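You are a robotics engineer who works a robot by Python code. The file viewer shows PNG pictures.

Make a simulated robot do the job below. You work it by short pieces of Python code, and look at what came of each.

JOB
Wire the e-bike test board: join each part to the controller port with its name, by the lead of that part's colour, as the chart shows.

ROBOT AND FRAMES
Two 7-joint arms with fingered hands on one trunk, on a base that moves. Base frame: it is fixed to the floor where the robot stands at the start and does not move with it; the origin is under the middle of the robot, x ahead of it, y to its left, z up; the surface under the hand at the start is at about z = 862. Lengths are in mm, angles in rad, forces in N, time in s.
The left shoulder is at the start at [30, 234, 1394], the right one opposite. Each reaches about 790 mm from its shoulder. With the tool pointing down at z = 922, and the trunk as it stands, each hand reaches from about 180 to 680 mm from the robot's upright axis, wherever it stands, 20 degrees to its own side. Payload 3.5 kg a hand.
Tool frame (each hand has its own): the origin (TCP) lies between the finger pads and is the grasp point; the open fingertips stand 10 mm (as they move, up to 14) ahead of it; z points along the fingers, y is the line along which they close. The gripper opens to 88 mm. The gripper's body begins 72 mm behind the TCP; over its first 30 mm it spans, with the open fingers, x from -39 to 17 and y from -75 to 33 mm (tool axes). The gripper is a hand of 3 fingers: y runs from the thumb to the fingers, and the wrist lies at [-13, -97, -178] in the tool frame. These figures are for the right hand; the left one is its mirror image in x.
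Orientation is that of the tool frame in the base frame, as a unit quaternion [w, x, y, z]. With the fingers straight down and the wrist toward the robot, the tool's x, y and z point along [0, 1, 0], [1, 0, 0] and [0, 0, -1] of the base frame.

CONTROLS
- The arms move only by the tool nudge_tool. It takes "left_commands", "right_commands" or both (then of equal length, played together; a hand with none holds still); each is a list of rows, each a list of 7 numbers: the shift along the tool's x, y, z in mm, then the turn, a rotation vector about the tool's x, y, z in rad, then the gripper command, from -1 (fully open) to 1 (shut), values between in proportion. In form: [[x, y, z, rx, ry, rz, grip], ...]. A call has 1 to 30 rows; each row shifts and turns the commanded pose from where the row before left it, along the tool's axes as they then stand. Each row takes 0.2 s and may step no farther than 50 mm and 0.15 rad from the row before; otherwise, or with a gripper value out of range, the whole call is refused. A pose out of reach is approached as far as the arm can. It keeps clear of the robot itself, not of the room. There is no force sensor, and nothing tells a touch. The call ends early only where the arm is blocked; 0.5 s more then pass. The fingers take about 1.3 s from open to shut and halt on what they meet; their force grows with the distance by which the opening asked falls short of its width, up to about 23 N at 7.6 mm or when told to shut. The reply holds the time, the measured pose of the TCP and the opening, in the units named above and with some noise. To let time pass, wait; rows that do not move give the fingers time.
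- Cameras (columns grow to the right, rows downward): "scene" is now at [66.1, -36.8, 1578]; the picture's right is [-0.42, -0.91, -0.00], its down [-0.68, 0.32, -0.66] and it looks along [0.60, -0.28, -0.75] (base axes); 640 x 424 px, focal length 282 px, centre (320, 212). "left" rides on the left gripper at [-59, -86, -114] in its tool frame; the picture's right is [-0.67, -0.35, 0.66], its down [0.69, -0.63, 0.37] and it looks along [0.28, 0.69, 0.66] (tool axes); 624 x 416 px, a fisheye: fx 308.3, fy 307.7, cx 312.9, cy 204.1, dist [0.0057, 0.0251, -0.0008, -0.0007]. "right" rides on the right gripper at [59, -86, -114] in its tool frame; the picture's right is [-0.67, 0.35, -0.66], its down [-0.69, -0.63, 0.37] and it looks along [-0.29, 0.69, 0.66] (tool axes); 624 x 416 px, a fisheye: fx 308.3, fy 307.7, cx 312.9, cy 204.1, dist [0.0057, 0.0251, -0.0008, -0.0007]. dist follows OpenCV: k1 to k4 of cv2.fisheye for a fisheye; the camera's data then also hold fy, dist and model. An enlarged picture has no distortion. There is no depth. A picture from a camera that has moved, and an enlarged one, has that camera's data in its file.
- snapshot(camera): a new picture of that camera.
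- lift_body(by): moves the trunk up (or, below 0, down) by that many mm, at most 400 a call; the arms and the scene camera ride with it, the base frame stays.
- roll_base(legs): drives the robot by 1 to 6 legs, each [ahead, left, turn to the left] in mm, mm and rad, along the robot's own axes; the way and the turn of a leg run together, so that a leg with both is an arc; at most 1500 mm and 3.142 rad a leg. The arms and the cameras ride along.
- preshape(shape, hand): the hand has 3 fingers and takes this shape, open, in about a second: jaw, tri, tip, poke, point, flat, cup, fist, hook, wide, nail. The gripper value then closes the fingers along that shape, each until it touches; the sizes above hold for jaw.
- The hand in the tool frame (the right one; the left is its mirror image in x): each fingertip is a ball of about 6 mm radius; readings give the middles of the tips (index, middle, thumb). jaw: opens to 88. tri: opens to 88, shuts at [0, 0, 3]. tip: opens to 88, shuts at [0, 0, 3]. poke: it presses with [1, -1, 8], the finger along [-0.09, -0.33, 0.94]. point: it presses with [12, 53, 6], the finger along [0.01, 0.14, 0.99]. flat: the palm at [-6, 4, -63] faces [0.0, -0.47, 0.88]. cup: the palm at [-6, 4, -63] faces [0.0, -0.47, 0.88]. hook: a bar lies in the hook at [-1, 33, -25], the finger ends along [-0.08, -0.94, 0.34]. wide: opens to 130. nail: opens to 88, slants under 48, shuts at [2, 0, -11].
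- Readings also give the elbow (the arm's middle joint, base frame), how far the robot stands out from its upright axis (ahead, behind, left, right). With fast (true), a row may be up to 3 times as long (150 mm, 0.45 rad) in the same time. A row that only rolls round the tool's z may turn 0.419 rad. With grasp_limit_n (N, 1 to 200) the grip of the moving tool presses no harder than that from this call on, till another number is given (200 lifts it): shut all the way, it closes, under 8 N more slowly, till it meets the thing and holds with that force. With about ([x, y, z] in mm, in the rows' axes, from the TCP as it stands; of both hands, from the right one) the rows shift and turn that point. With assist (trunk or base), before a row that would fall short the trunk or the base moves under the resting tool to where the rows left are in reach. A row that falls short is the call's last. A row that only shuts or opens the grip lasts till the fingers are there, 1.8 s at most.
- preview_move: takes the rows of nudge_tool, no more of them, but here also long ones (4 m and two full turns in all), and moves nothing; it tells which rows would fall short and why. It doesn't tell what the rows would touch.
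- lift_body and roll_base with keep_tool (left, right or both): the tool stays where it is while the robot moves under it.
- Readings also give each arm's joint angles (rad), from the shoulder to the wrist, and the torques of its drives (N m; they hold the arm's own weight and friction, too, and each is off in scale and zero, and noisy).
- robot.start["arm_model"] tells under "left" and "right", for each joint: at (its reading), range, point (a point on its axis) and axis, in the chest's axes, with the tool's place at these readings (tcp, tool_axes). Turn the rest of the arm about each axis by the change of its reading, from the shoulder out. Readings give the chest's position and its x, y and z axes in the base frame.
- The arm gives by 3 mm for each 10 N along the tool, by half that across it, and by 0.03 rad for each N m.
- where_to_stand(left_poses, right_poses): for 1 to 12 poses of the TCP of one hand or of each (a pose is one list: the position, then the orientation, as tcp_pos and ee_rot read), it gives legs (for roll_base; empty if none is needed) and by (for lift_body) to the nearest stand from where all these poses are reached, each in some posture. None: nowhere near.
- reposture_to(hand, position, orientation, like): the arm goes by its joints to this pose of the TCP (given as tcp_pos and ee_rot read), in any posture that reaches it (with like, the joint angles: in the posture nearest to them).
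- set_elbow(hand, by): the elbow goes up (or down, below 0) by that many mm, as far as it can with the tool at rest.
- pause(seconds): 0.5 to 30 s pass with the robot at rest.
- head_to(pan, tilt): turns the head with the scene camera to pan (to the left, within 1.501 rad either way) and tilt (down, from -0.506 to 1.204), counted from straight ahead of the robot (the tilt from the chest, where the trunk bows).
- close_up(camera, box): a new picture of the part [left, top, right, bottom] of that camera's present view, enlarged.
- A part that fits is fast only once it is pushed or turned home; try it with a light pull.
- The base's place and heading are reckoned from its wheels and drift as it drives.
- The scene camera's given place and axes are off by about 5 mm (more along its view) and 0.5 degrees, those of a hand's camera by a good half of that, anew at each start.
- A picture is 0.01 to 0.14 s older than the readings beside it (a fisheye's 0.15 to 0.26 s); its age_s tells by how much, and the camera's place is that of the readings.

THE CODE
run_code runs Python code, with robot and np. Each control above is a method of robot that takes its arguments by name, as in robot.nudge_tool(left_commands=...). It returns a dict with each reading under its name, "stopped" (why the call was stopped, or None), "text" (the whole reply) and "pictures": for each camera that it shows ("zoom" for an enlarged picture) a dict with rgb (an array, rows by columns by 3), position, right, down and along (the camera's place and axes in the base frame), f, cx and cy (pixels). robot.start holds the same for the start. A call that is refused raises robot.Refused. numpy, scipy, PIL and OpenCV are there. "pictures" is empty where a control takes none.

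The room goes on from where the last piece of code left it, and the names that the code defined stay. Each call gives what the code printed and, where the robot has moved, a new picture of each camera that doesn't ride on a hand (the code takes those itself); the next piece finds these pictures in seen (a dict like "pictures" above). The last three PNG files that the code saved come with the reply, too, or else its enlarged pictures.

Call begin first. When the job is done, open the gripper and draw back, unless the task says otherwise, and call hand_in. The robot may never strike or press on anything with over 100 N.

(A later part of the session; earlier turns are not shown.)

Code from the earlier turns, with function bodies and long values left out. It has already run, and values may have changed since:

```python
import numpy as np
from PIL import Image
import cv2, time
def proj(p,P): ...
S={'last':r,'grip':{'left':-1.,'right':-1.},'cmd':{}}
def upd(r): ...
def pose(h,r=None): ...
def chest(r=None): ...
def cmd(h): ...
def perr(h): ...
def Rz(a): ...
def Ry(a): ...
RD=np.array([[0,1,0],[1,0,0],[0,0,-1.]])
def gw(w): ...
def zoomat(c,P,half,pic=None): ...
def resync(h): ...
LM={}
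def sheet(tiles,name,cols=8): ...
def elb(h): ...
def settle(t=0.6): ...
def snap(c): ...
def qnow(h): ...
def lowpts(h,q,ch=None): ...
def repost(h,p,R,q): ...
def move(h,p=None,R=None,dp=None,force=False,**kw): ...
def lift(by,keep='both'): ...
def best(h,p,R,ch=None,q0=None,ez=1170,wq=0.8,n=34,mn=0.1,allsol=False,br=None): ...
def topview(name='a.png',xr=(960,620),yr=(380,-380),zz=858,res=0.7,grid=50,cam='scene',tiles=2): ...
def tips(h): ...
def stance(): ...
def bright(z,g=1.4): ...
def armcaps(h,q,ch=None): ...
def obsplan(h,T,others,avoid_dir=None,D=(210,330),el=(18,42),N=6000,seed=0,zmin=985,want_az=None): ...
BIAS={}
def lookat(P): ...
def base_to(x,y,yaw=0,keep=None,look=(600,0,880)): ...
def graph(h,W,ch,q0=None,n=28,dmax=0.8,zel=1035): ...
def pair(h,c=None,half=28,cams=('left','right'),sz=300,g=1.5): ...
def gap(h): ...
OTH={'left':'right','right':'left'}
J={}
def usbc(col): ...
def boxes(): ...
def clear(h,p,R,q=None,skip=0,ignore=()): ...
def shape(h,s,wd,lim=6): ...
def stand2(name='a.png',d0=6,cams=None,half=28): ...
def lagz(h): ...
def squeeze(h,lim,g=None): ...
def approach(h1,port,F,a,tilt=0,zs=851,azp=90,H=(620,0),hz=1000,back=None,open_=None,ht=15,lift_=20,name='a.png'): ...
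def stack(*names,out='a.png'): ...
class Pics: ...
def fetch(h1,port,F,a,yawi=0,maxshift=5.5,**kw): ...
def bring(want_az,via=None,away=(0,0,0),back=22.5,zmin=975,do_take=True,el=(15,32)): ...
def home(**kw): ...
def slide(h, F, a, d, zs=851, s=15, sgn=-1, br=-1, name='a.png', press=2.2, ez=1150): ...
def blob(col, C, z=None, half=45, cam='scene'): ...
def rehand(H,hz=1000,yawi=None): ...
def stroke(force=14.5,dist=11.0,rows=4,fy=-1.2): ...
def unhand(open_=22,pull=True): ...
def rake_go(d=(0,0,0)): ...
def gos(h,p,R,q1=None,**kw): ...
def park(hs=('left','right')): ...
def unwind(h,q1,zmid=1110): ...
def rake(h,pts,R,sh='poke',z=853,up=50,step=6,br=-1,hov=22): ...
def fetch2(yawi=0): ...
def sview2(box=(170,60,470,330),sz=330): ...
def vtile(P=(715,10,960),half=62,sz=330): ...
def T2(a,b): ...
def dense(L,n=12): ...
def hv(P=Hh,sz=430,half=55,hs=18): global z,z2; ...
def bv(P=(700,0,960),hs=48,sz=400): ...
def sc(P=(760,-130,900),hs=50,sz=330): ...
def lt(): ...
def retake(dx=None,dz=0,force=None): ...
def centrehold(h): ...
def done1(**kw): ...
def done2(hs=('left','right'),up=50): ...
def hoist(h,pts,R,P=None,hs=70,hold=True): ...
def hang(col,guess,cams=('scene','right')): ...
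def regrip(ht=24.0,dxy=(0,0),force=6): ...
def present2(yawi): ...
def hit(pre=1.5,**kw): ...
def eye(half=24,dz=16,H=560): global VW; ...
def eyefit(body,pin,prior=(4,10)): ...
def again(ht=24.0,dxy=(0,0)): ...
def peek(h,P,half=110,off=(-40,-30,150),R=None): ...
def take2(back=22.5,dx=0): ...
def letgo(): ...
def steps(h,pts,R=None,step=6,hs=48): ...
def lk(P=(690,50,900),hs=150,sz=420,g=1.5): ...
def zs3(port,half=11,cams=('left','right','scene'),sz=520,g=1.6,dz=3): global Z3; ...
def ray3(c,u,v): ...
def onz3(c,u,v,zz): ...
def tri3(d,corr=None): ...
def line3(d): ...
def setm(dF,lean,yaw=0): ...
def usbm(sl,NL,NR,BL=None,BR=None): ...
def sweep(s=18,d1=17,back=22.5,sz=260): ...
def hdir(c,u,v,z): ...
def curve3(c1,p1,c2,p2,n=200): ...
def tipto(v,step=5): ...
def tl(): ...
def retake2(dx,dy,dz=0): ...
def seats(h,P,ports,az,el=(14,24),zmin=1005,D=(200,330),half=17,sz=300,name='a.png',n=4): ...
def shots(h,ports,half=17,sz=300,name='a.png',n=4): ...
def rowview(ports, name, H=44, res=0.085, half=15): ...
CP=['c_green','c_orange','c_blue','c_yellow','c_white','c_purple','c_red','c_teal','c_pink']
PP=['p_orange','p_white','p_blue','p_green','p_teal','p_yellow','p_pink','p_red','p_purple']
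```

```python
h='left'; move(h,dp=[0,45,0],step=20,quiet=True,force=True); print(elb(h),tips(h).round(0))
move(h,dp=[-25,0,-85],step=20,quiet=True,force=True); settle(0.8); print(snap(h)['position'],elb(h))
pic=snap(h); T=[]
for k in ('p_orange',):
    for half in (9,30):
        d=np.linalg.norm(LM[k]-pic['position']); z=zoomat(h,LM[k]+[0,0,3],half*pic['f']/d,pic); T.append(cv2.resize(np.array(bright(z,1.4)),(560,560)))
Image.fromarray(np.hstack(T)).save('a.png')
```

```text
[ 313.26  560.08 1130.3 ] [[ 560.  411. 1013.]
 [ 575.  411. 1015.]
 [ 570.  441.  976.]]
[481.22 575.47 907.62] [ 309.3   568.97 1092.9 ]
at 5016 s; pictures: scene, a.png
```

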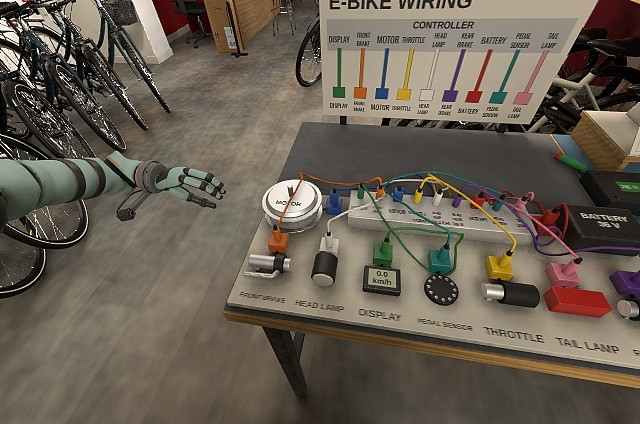

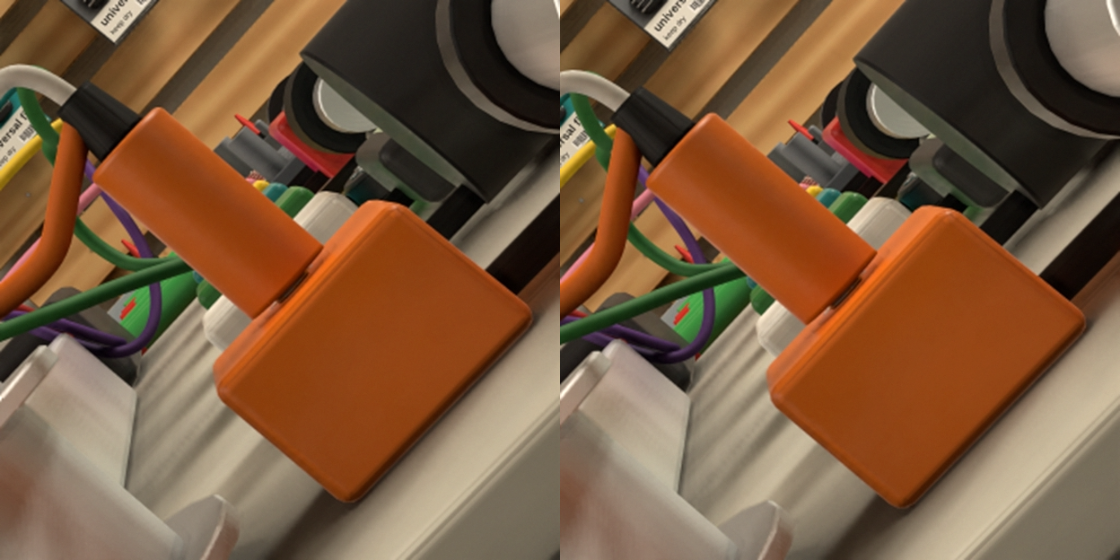

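```python
move(h,dp=[62,0,0],step=20,quiet=True,force=True); settle(0.8); print(snap(h)['position']); shots(h,['p_orange','p_white','p_green','p_teal'],half=10,sz=380)
```

```text
[528.   574.97 907.52]
at 5019 s; pictures: scene, a.png
```

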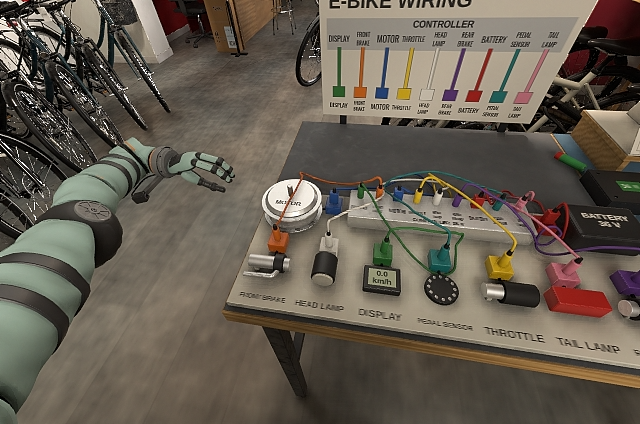

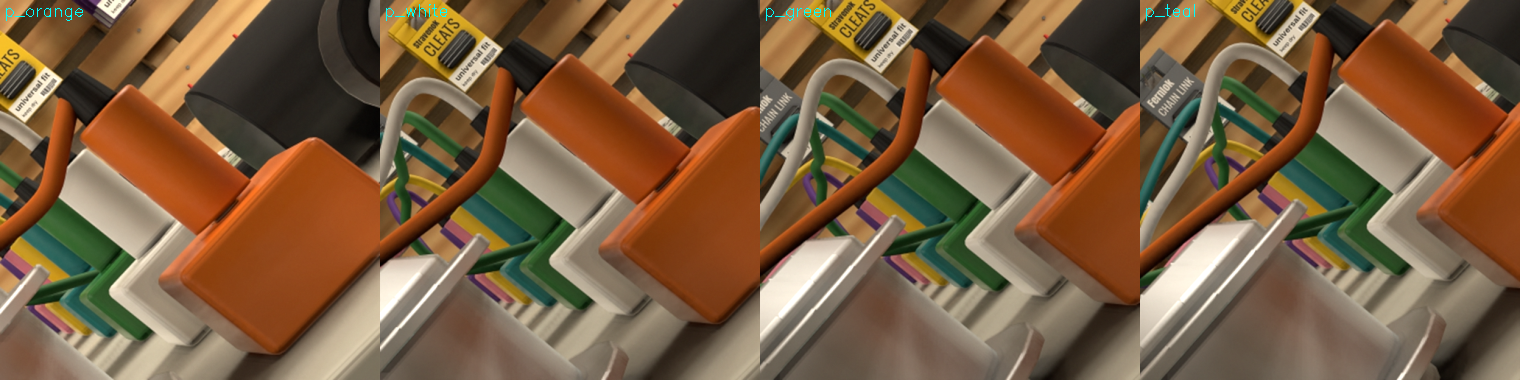

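```python
move(h,dp=[-40,0,130],step=25,quiet=True,force=True); park(('left',))
def over(h,port,yaw,ht=62):
    J.clear(); J.update(h1=OTH[h],h2=h,port=port,col=port[2:],usb=usbc(port[2:]),ref=None); S['cams']=(h,'scene'); BIAS.clear(); P=LM[port]; R=Rz(yaw)@RD
    W=[(P+[0,0,140],R),(P+[0,0,ht],R),(P+[0,0,18],R)]; path,c=graph(h,W,chest(),dmax=0.6); assert path,c
    print(path[2].round(1),clear(h,*W[2],path[2],skip=25,ignore=(port,'plug_'+port)))
    shape(h,'tri',24); assert gos(h,*W[0],q1=path[0]); assert repost(h,*W[1],path[1]); settle(0.6); lookat(P)
    stand2(d0=9,name='b.png',cams=(h,'scene')); Image.fromarray(pair(h,c=P+[0,0,38],half=45,cams=(h,),sz=420,g=1.5)).save('a.png'); print(perr(h)[0],BIAS)
over('left','p_orange',-60)
```

```text
[ 1.3  1.3 -1.1  2.   1.9 -1.   0.2] [('motor', 9), ('part_orange', 22), ('part_white', 37)]
front over the socket 1.4, off [-0.2  0.1] lean [2.2 0.4]
[-0.24  0.07  0.64] {}
at 5036 s; pictures: scene, b.png, a.png
```

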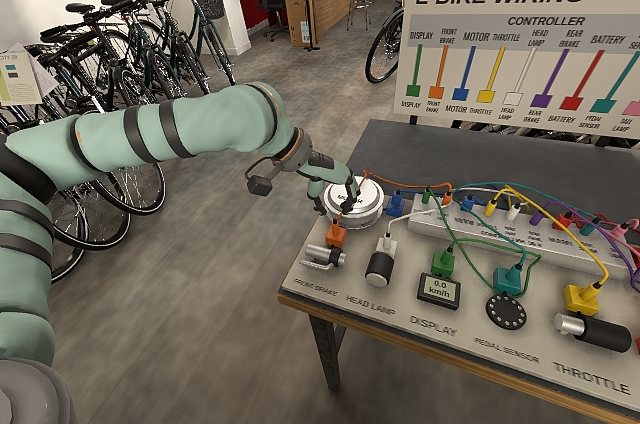

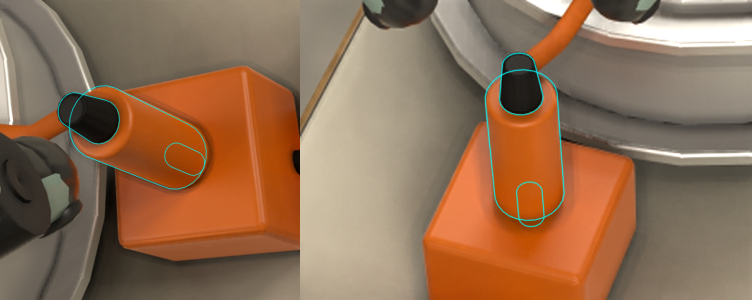

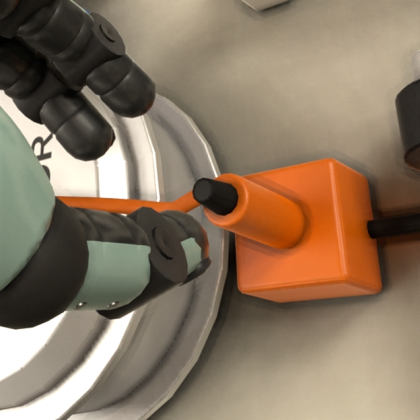

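```python
def press(ht=25.0):
    h=J['h2']; P=LM[J['port']]; squeeze(h,6,gw(20)); move(h,dp=[0,0,P[2]+ht+8-cmd(h)[0][2]],step=8,quiet=True,force=True); settle(0.5)
    T=[pair(h,c=P+[0,0,14],half=24,cams=(h,),sz=300,g=1.4)]; regrip(ht); T.append(pair(h,c=P+[0,0,14],half=24,cams=(h,),sz=300,g=1.4))
    t=np.array(S['last'][h+'_fingertips'])
    if gap(h)>15.5 and abs(t[0,1]-t[1,1])<5:
        squeeze(h,12,1.0); L=[]
        for i in range(5):
            move(h,dp=[0,0,-2.2],step=4,quiet=True); settle(0.5); L.append('%.1f/%.1f'%(pose(h)[0][2]-P[2],lagz(h)))
            if lagz(h)>6 or gap(h)<12: break
        print(L,S['last'][h+'_fingertips']); T.append(pair(h,c=P+[0,0,14],half=24,cams=(h,),sz=300,g=1.4))
    else: print('poor regrip')
    Image.fromarray(np.hstack(T)).save('a.png')
press()
```

```text
regrip [[-7.8, 8.1, 3.9], [8.2, 6.6, 3.0], [0.4, -10.6, 3.1]] [-0.5  0.2  3.3] gap 17.9
['25.4/2.6', '24.2/3.6', '23.7/5.3', '23.2/7.0'] [[-7.7, 7.1, 4.8], [9.2, 7.1, 3.0], [-0.5, -10.7, 1.5]]
at 5047 s; pictures: scene, a.png
```

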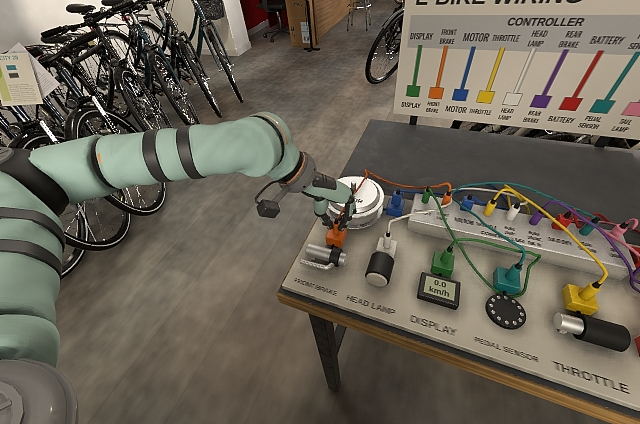

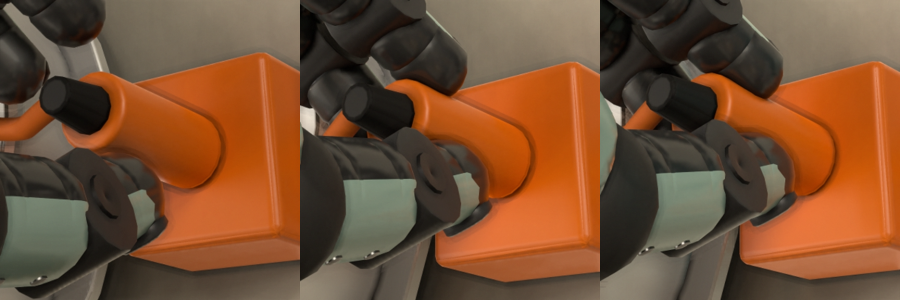

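```python
def off_(pull=True):
    h=J['h2']; P=LM[J['port']]; move(h,dp=[0,0,max(0,lagz(h))],step=3,quiet=True)
    if pull: squeeze(h,4); move(h,dp=[0,0,3.5],step=2,quiet=True); settle(0.5); print('pull lag %.1f'%lagz(h))
    squeeze(h,6,gw(22)); move(h,dp=[0,0,P[2]+62-cmd(h)[0][2]],step=8,quiet=True,force=True); settle(0.6); stand2(d0=9,name='b.png',cams=(h,'scene')); Image.fromarray(pair(h,c=P+[0,0,38],half=45,cams=(h,),sz=420,g=1.5)).save('a.png')
off_()
```

```text
pull lag -1.3
front over the socket 2.6, off [-2.6 -0.9] lean [-2.4  1.1]
at 5053 s; pictures: scene, b.png, a.png
```

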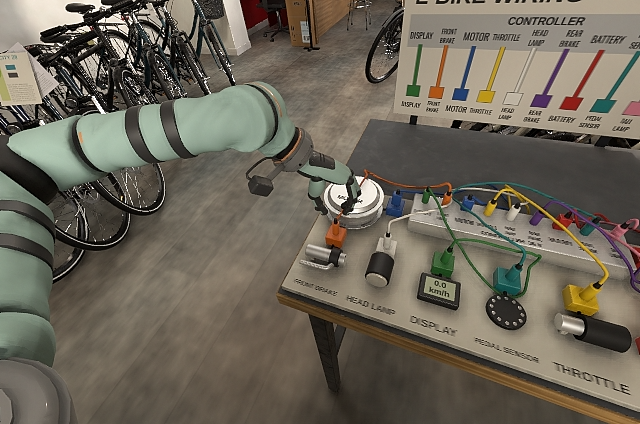

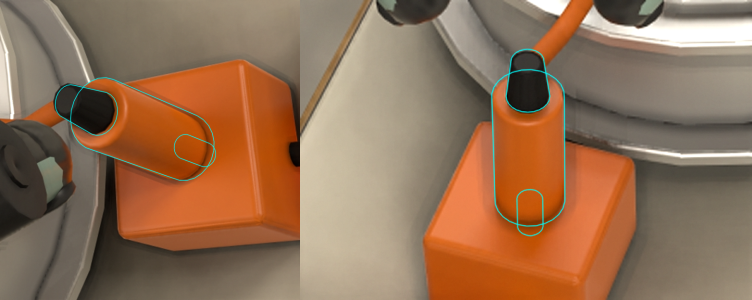

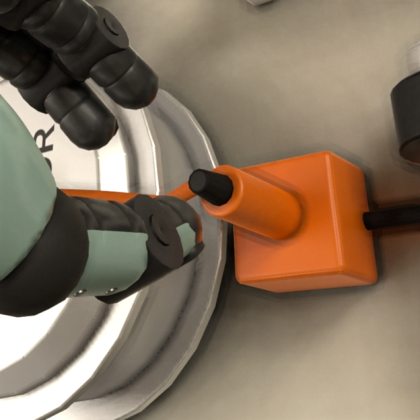

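```python
move(h,dp=[0,0,70],step=20,quiet=True,force=True)
seats('left',(500,260,890),['p_orange'],az=150,el=(10,22),zmin=985,half=13,sz=340); print(cmd(h)[0]); LOWR=cmd(h)[1].copy(); LOW0=cmd(h)[0].copy()
cp=snap(h)['position']; print(cp)
move(h,dp=[0,45,0],step=20,quiet=True,force=True); print(tips(h).round(0))
if tips(h)[:,1].min()>385:
    move(h,dp=[515-cp[0],0,903-cp[2]],step=20,quiet=True,force=True); settle(0.8); print(snap(h)['position']); shots(h,['p_orange','p_white'],half=10,sz=560)
```

```text
observer left [568. 383. 997.] view from [0.02 0.93 0.36] dist 288 5
[567.85 382.92 996.91]
[504.84 529.9  990.52]
[[ 560.  415. 1009.]
 [ 575.  415. 1010.]
 [ 569.  437.  983.]]
[515.78 576.51 904.91]
at 5068 s; pictures: scene, a.png
```

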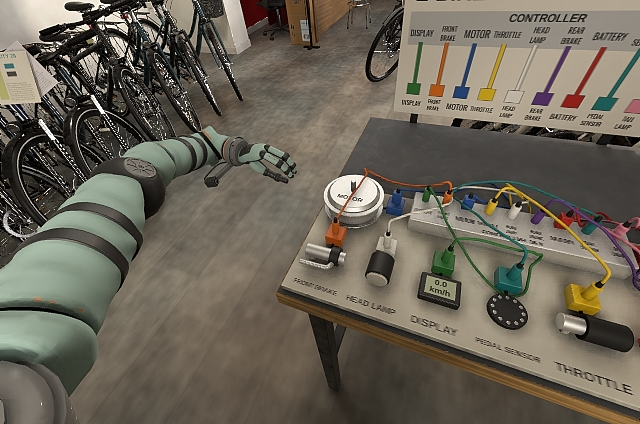

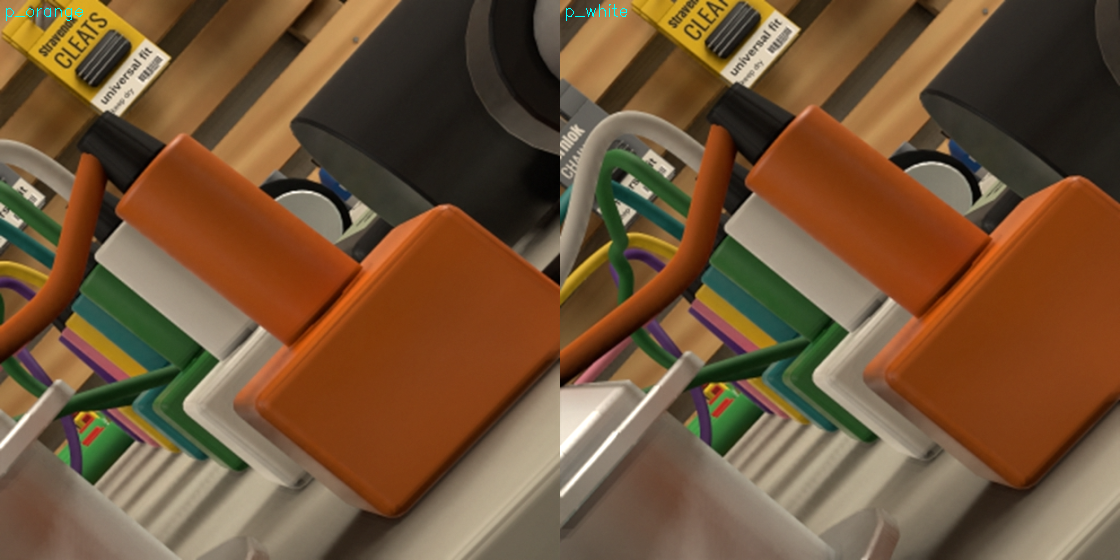

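```python
move(h,dp=[-20,0,130],step=25,quiet=True,force=True); park(('left',)); base_to(-190,-60,0,look=(560,60,880))
Rl=np.stack([[0,1.,0],[0,0,1.],[1.,0,0]],1); print(np.linalg.det(Rl))
for pit in (0,10):
  for p in ([430,130,1005],[430,130,1120]):
    R=Ry(pit)@Rl; q=best(h,np.array(p,float),R); print(pit,p,None if q is None else (q.round(1),clear(h,np.array(p,float),R,q),lowpts(h,q)))
print(boxes().keys())
```

```text
reloc shift [4.14 1.36] deg 0.02 res [0.58 0.66 0.48 0.36 0.55]
stance [-193.5  -55.1    0.4 -286. ]
1.0
0 [430, 130, 1005] (array([ 1.8,  1. , -2.1,  1.9,  1.5,  2.3, -1.7]), [('part_white', 49), ('mat', 50), ('board', 51)], {'tcp': array([ 430.1 ,  129.96, 1004.91]), 'elbow': array([ 170.56,  326.14, 1113.63]), 'wrist': array([252.21, 142.7 , 908.11]), 'cam': array([316.1 ,  70.96, 918.9 ])})
0 [430, 130, 1120] (array([ 1.9,  1.2, -1.9,  2.1,  1.8,  2. , -1.6]), [('part_white', 140), ('board', 145), ('mat', 145)], {'tcp': array([ 430.11,  129.97, 1119.92]), 'elbow': array([ 134.74,  363.57, 1164.45]), 'wrist': array([ 252.22,  142.71, 1023.12]), 'cam': array([ 316.12,   70.96, 1033.92])})
10 [430, 130, 1005] (array([ 1.8,  1. , -2.1,  2. ,  1.8,  2.1, -1.5]), [('part_white', 67), ('board', 76), ('mat', 76)], {'tcp': array([ 430.08,  129.96, 1004.9 ]), 'elbow': array([ 160.68,  337.15, 1137.33]), 'wrist': array([238.08, 142.7 , 940.46]), 'cam': array([302.89,  70.96, 939.99])})
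10 [430, 130, 1120] (array([ 1.8,  1.3, -1.7,  2.1,  0. , -1.7,  2.6]), [('part_white', 162), ('board', 178), ('part_green', 180)], {'tcp': array([ 430.04,  129.98, 1119.99]), 'elbow': array([ 118.95,  383.49, 1157.37]), 'wrist': array([ 238.11,  142.74, 1055.42]), 'cam': array([ 302.84,   70.98, 1055.09])})
dict_keys(['mat', 'board', 'ctrl', 'batt', 'chart', 'shaft', 'nb_pack', 'plug_c_green', 'plug_c_orange', 'plug_c_blue', 'plug_c_yellow', 'plug_c_white', 'plug_c_purple', 'plug_c_red', 'plug_c_teal', 'plug_c_pink', 'p_orange', 'plug_p_orange', 'p_white', 'plug_p_white', 'p_green', 'plug_p_green', 'p_teal', 'plug_p_teal', 'p_yellow', 'plug_p_yellow', 'p_pink', 'plug_p_pink', 'p_purple', 'plug_p_purple', 'p_blue', 'plug_p_blue', 'p_red', 'plug_p_red', 'part_orange', 'part_white', 'part_green', 'part_teal', 'part_yellow', 'part_pink', 'part_purple'])
at 5083 s; pictures: scene, 10193_zoom.png, 10194_zoom.png, 10195_zoom.png
```

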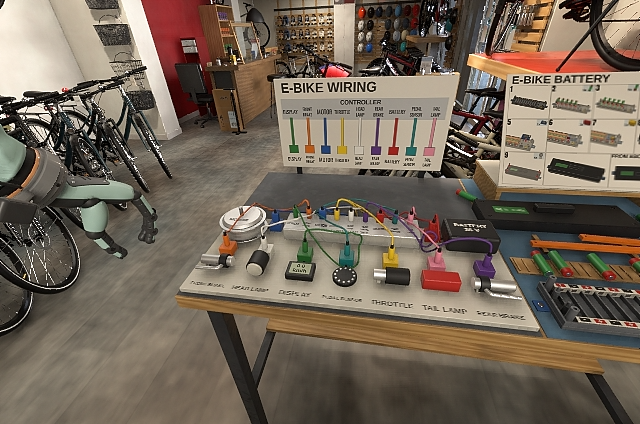

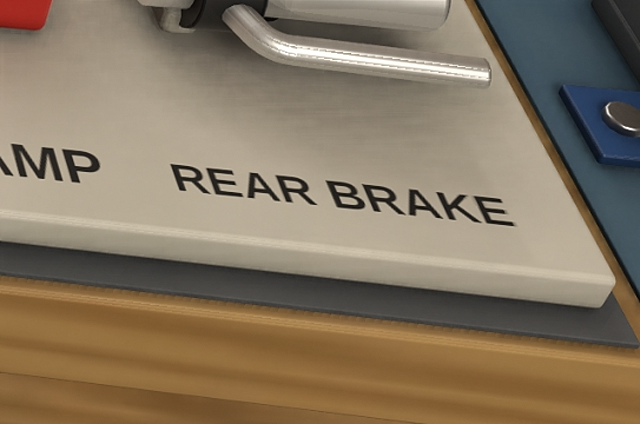

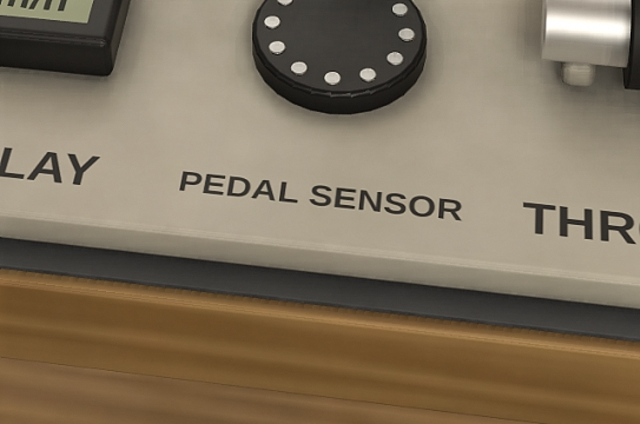

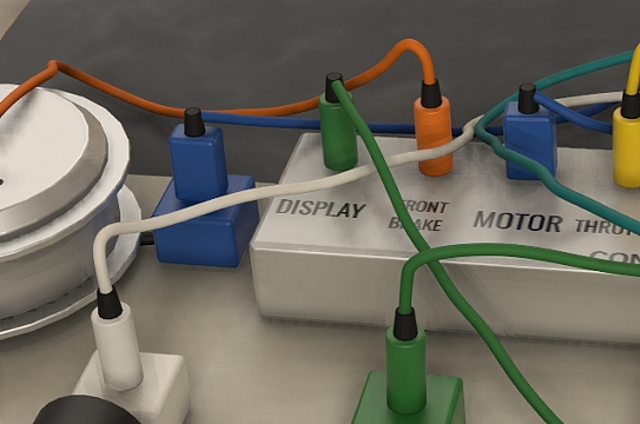

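```python
R=Ry(12)@Rl; W=[(np.array([420,125,z_],float),R) for z_ in (1110,1070,1030,985)]; path,c=graph(h,W,chest(),dmax=0.5); print(c,[q.round(1) for q in path],clear(h,*W[-1],path[-1]))
shape(h,'jaw',10); assert gos(h,*W[0],q1=path[0])
for w_,q in zip(W[1:],path[1:]): assert repost(h,*w_,q)
settle(0.8); print(snap(h)['position'])
def level(h,ports,name='a.png',res=0.06,half=14,n=5):
    T=[]
    for k in ports:
        P=LM[k]; pic=snap(h); d=np.linalg.norm(P-pic['position']); z=zoomat(h,P+[0,0,6],max(22*pic['f']/d,20),pic)
        v=pic['position']-P; e=np.array([v[1],-v[0],0]); e/=np.linalg.norm(e); U,Zz=np.meshgrid(np.arange(-half,half,res),np.arange(18,-8,-res)); pts=P-U[...,None]*e+Zz[...,None]*np.array([0,0,1.])
        uv=proj(z,pts.reshape(-1,3)).reshape(*U.shape,2).astype(np.float32); im=cv2.remap(np.array(bright(z,1.3)),uv[...,0],uv[...,1],cv2.INTER_CUBIC); im=cv2.resize(im,None,fx=0.6,fy=0.6,interpolation=cv2.INTER_AREA); cv2.putText(im,k,(2,14),0,0.5,(0,255,255),1); T.append(im)
    sheet(T,name,min(n,len(T)))
level(h,['p_blue','c_green','c_orange','c_blue','c_yellow','c_white','c_purple','c_red','c_teal','c_pink'])
```

```text
0.3421157427608125 [array([ 2.2,  1.2, -2.2,  2.2,  2.1,  1.9, -1.5]), array([ 2.1,  1.1, -2.2,  2.1,  2. ,  2. , -1.5]), array([ 2. ,  1.1, -2.2,  2.1,  1.9,  2.1, -1.5]), array([ 1.8,  1. , -2.2,  2. ,  1.8,  2.2, -1.6])] [('part_white', 61), ('board', 68), ('mat', 69)]
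[287.62  64.37 920.33]
at 5098 s; pictures: scene, a.png
```

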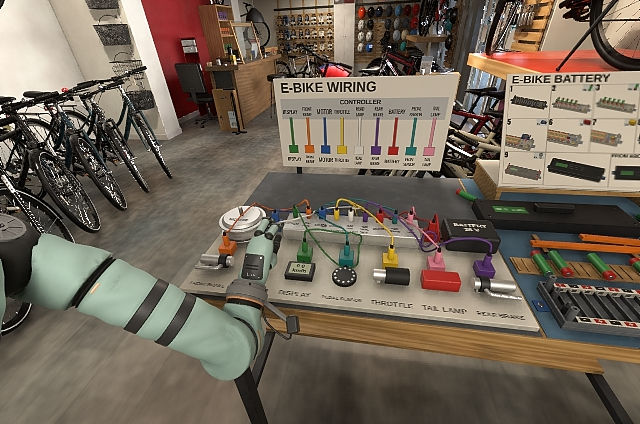

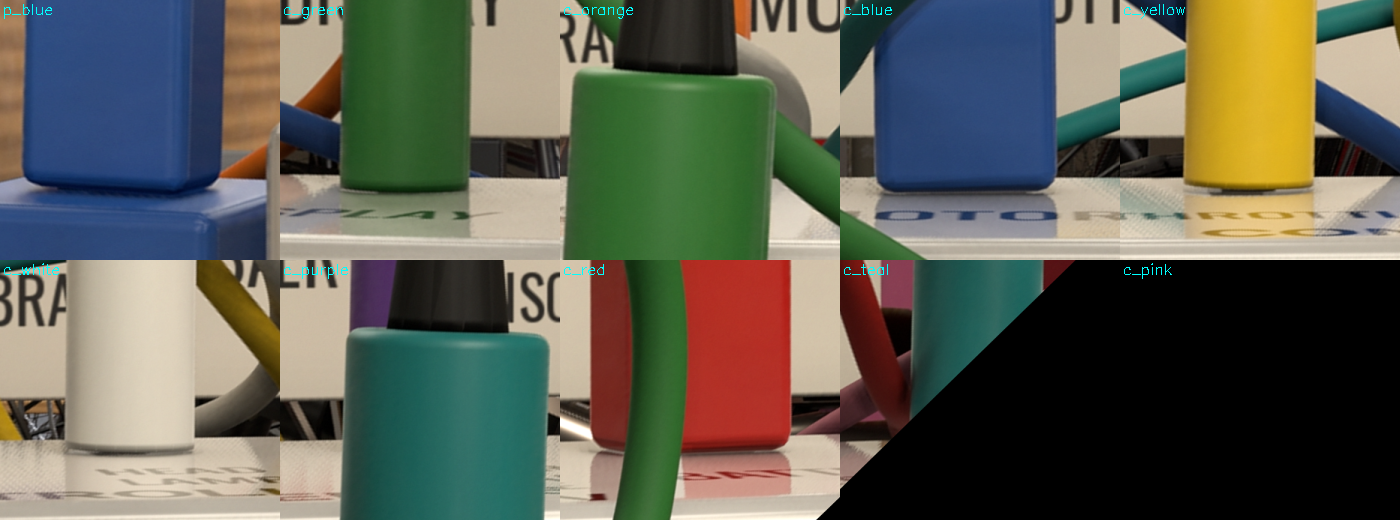

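```python
def side(dy):
    r=upd(robot.roll_base(legs=[[0.,float(dy),0.]])); S['cmd']={}; settle(0.6); print(r['stopped'],snap(h)['position'].round(0))
ims=[]
side(-45); level(h,['c_orange','p_green','p_teal','p_white','c_purple']); ims.append(np.array(Image.open('a.png')))
side(-150); level(h,['c_purple','c_teal','c_pink','p_yellow','p_red']); ims.append(np.array(Image.open('a.png')))
side(-110); level(h,['p_red','p_pink','p_purple','c_pink','c_teal']); ims.append(np.array(Image.open('a.png')))
Image.fromarray(np.vstack(ims)).save('a.png')
```

```text
None [289.  20. 921.]
None [ 289. -132.  921.]
None [ 290. -241.  921.]
at 5104 s; pictures: scene, a.png
```

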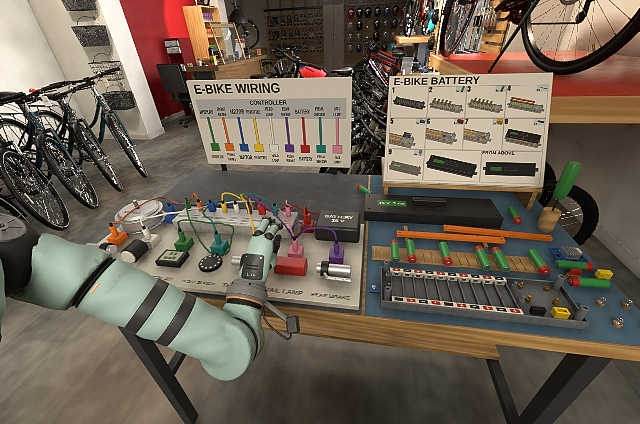

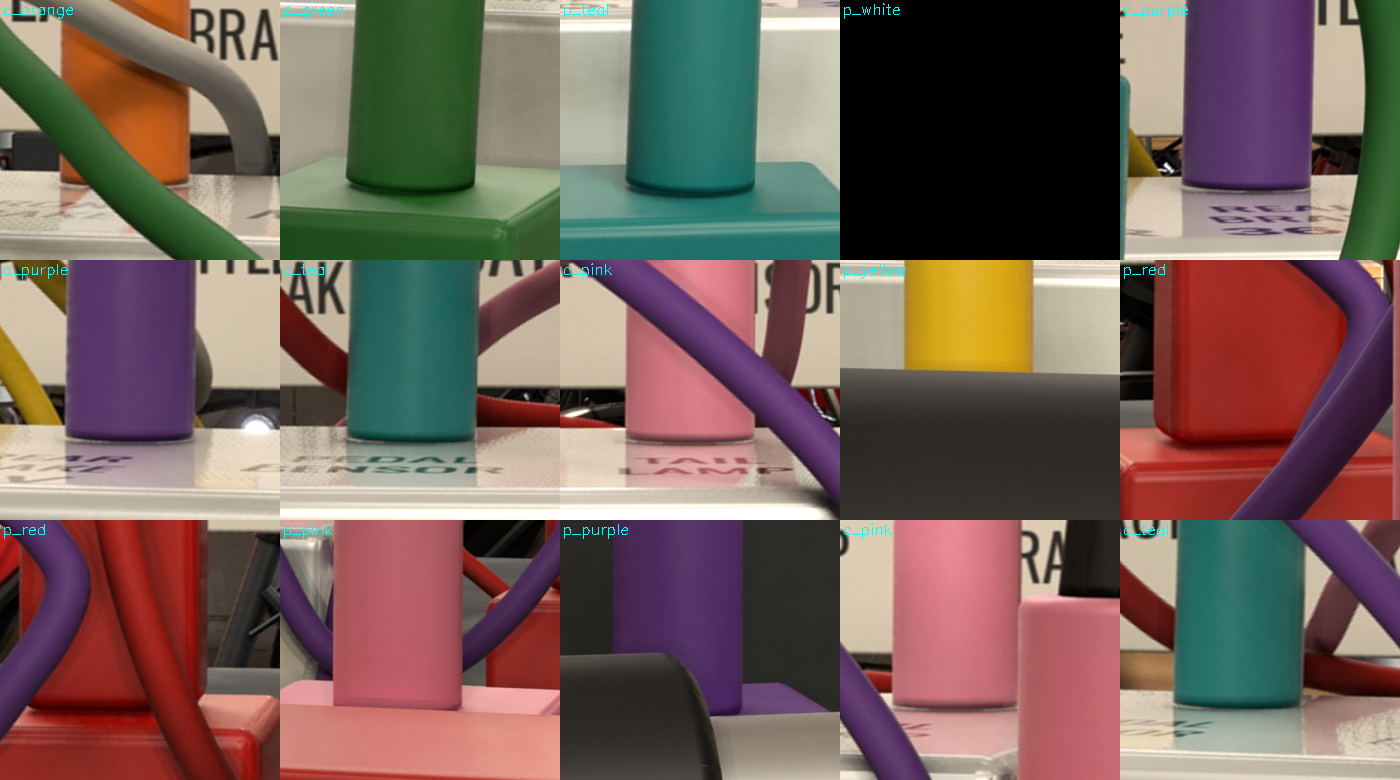

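```python
resync('left'); resync('right'); p,R=cmd(h); W=[(p+[0,0,dz],R) for dz in (45,90,130)]; path,c=graph(h,W,chest(),q0=qnow(h),dmax=0.6); assert path,c
for w_,q in zip(W,path): assert repost(h,*w_,q)
park(('left','right'))
for h_ in ('left','right'): upd(robot.preshape(shape='jaw',hand=h_)); S['grip'][h_]=-1.0
base_to(-120,0,0,look=(560,0,870)); upd(robot.pause(seconds=5)); print([(h_,pose(h_)[0].round(0),S['last'][h_+'_grip_width']) for h_ in ('left','right')])
topview('a.png',(900,360),(360,-380),res=0.55,tiles=3)
```

```text
reloc shift [-1.4   0.67] deg 0.13 res [0.54 0.39 0.33 0.14 0.14]
stance [-115.8   -4.4    0.  -282. ]
[('left', array([ 330.,  327., 1072.]), 80.9), ('right', array([ 332., -333., 1070.]), 79.7)]
at 5130 s; pictures: scene, a.png
```

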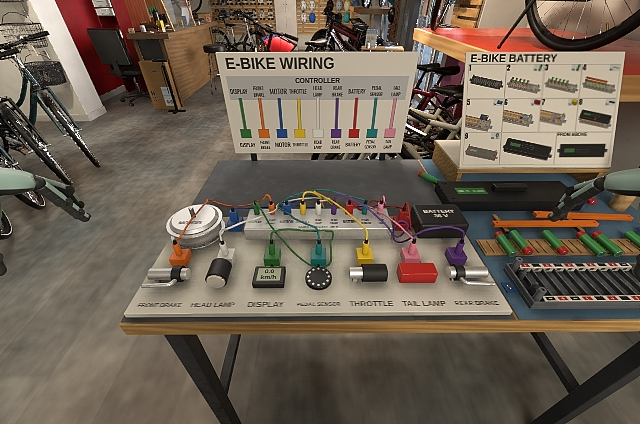

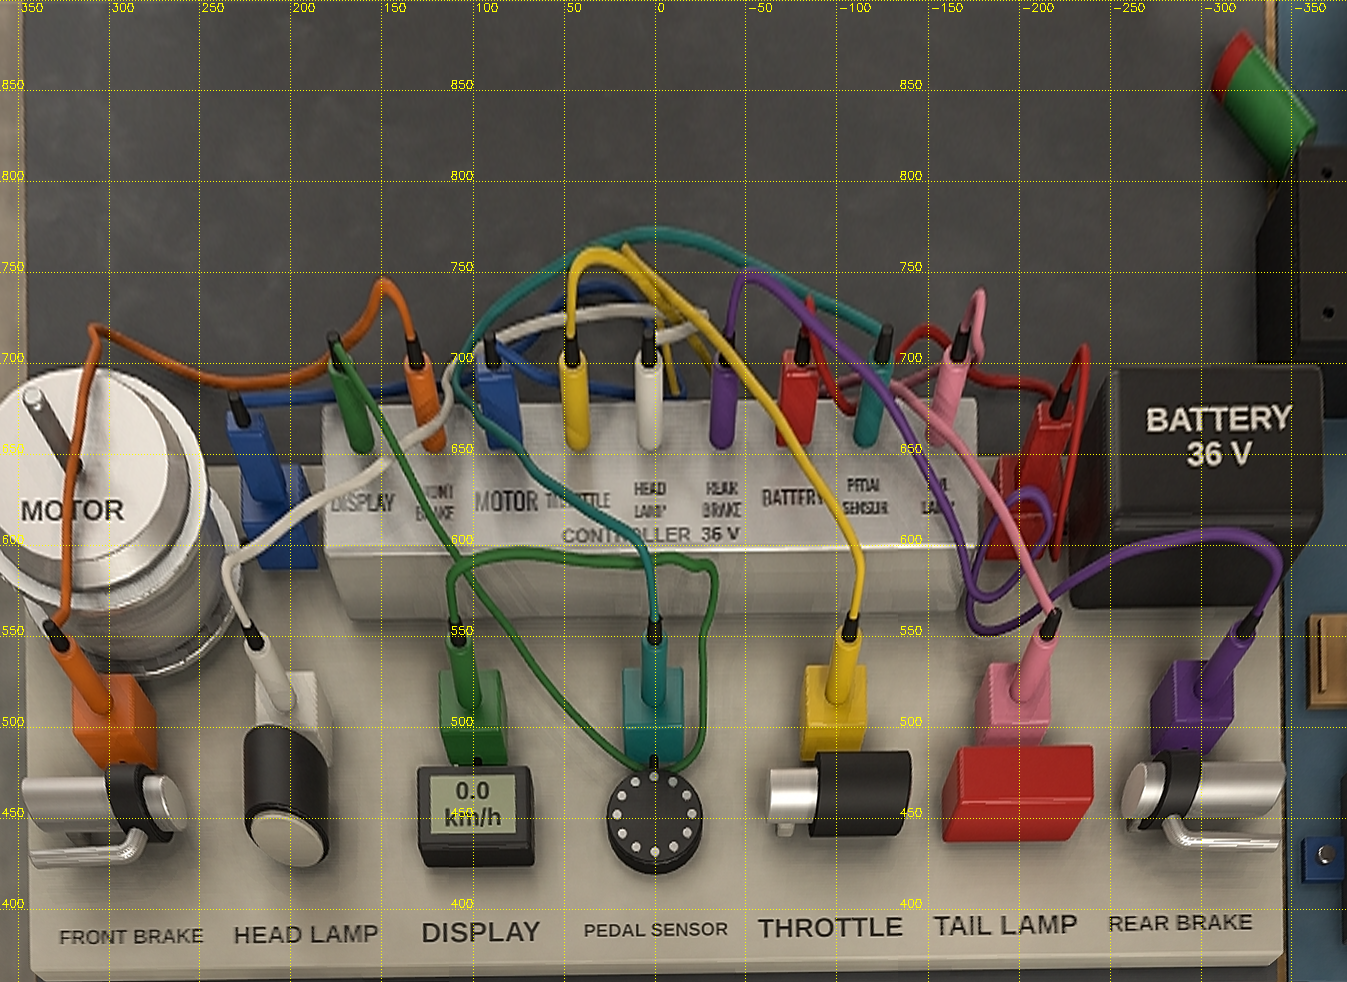

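Request:
hand_in()

```text
Handed in.
```

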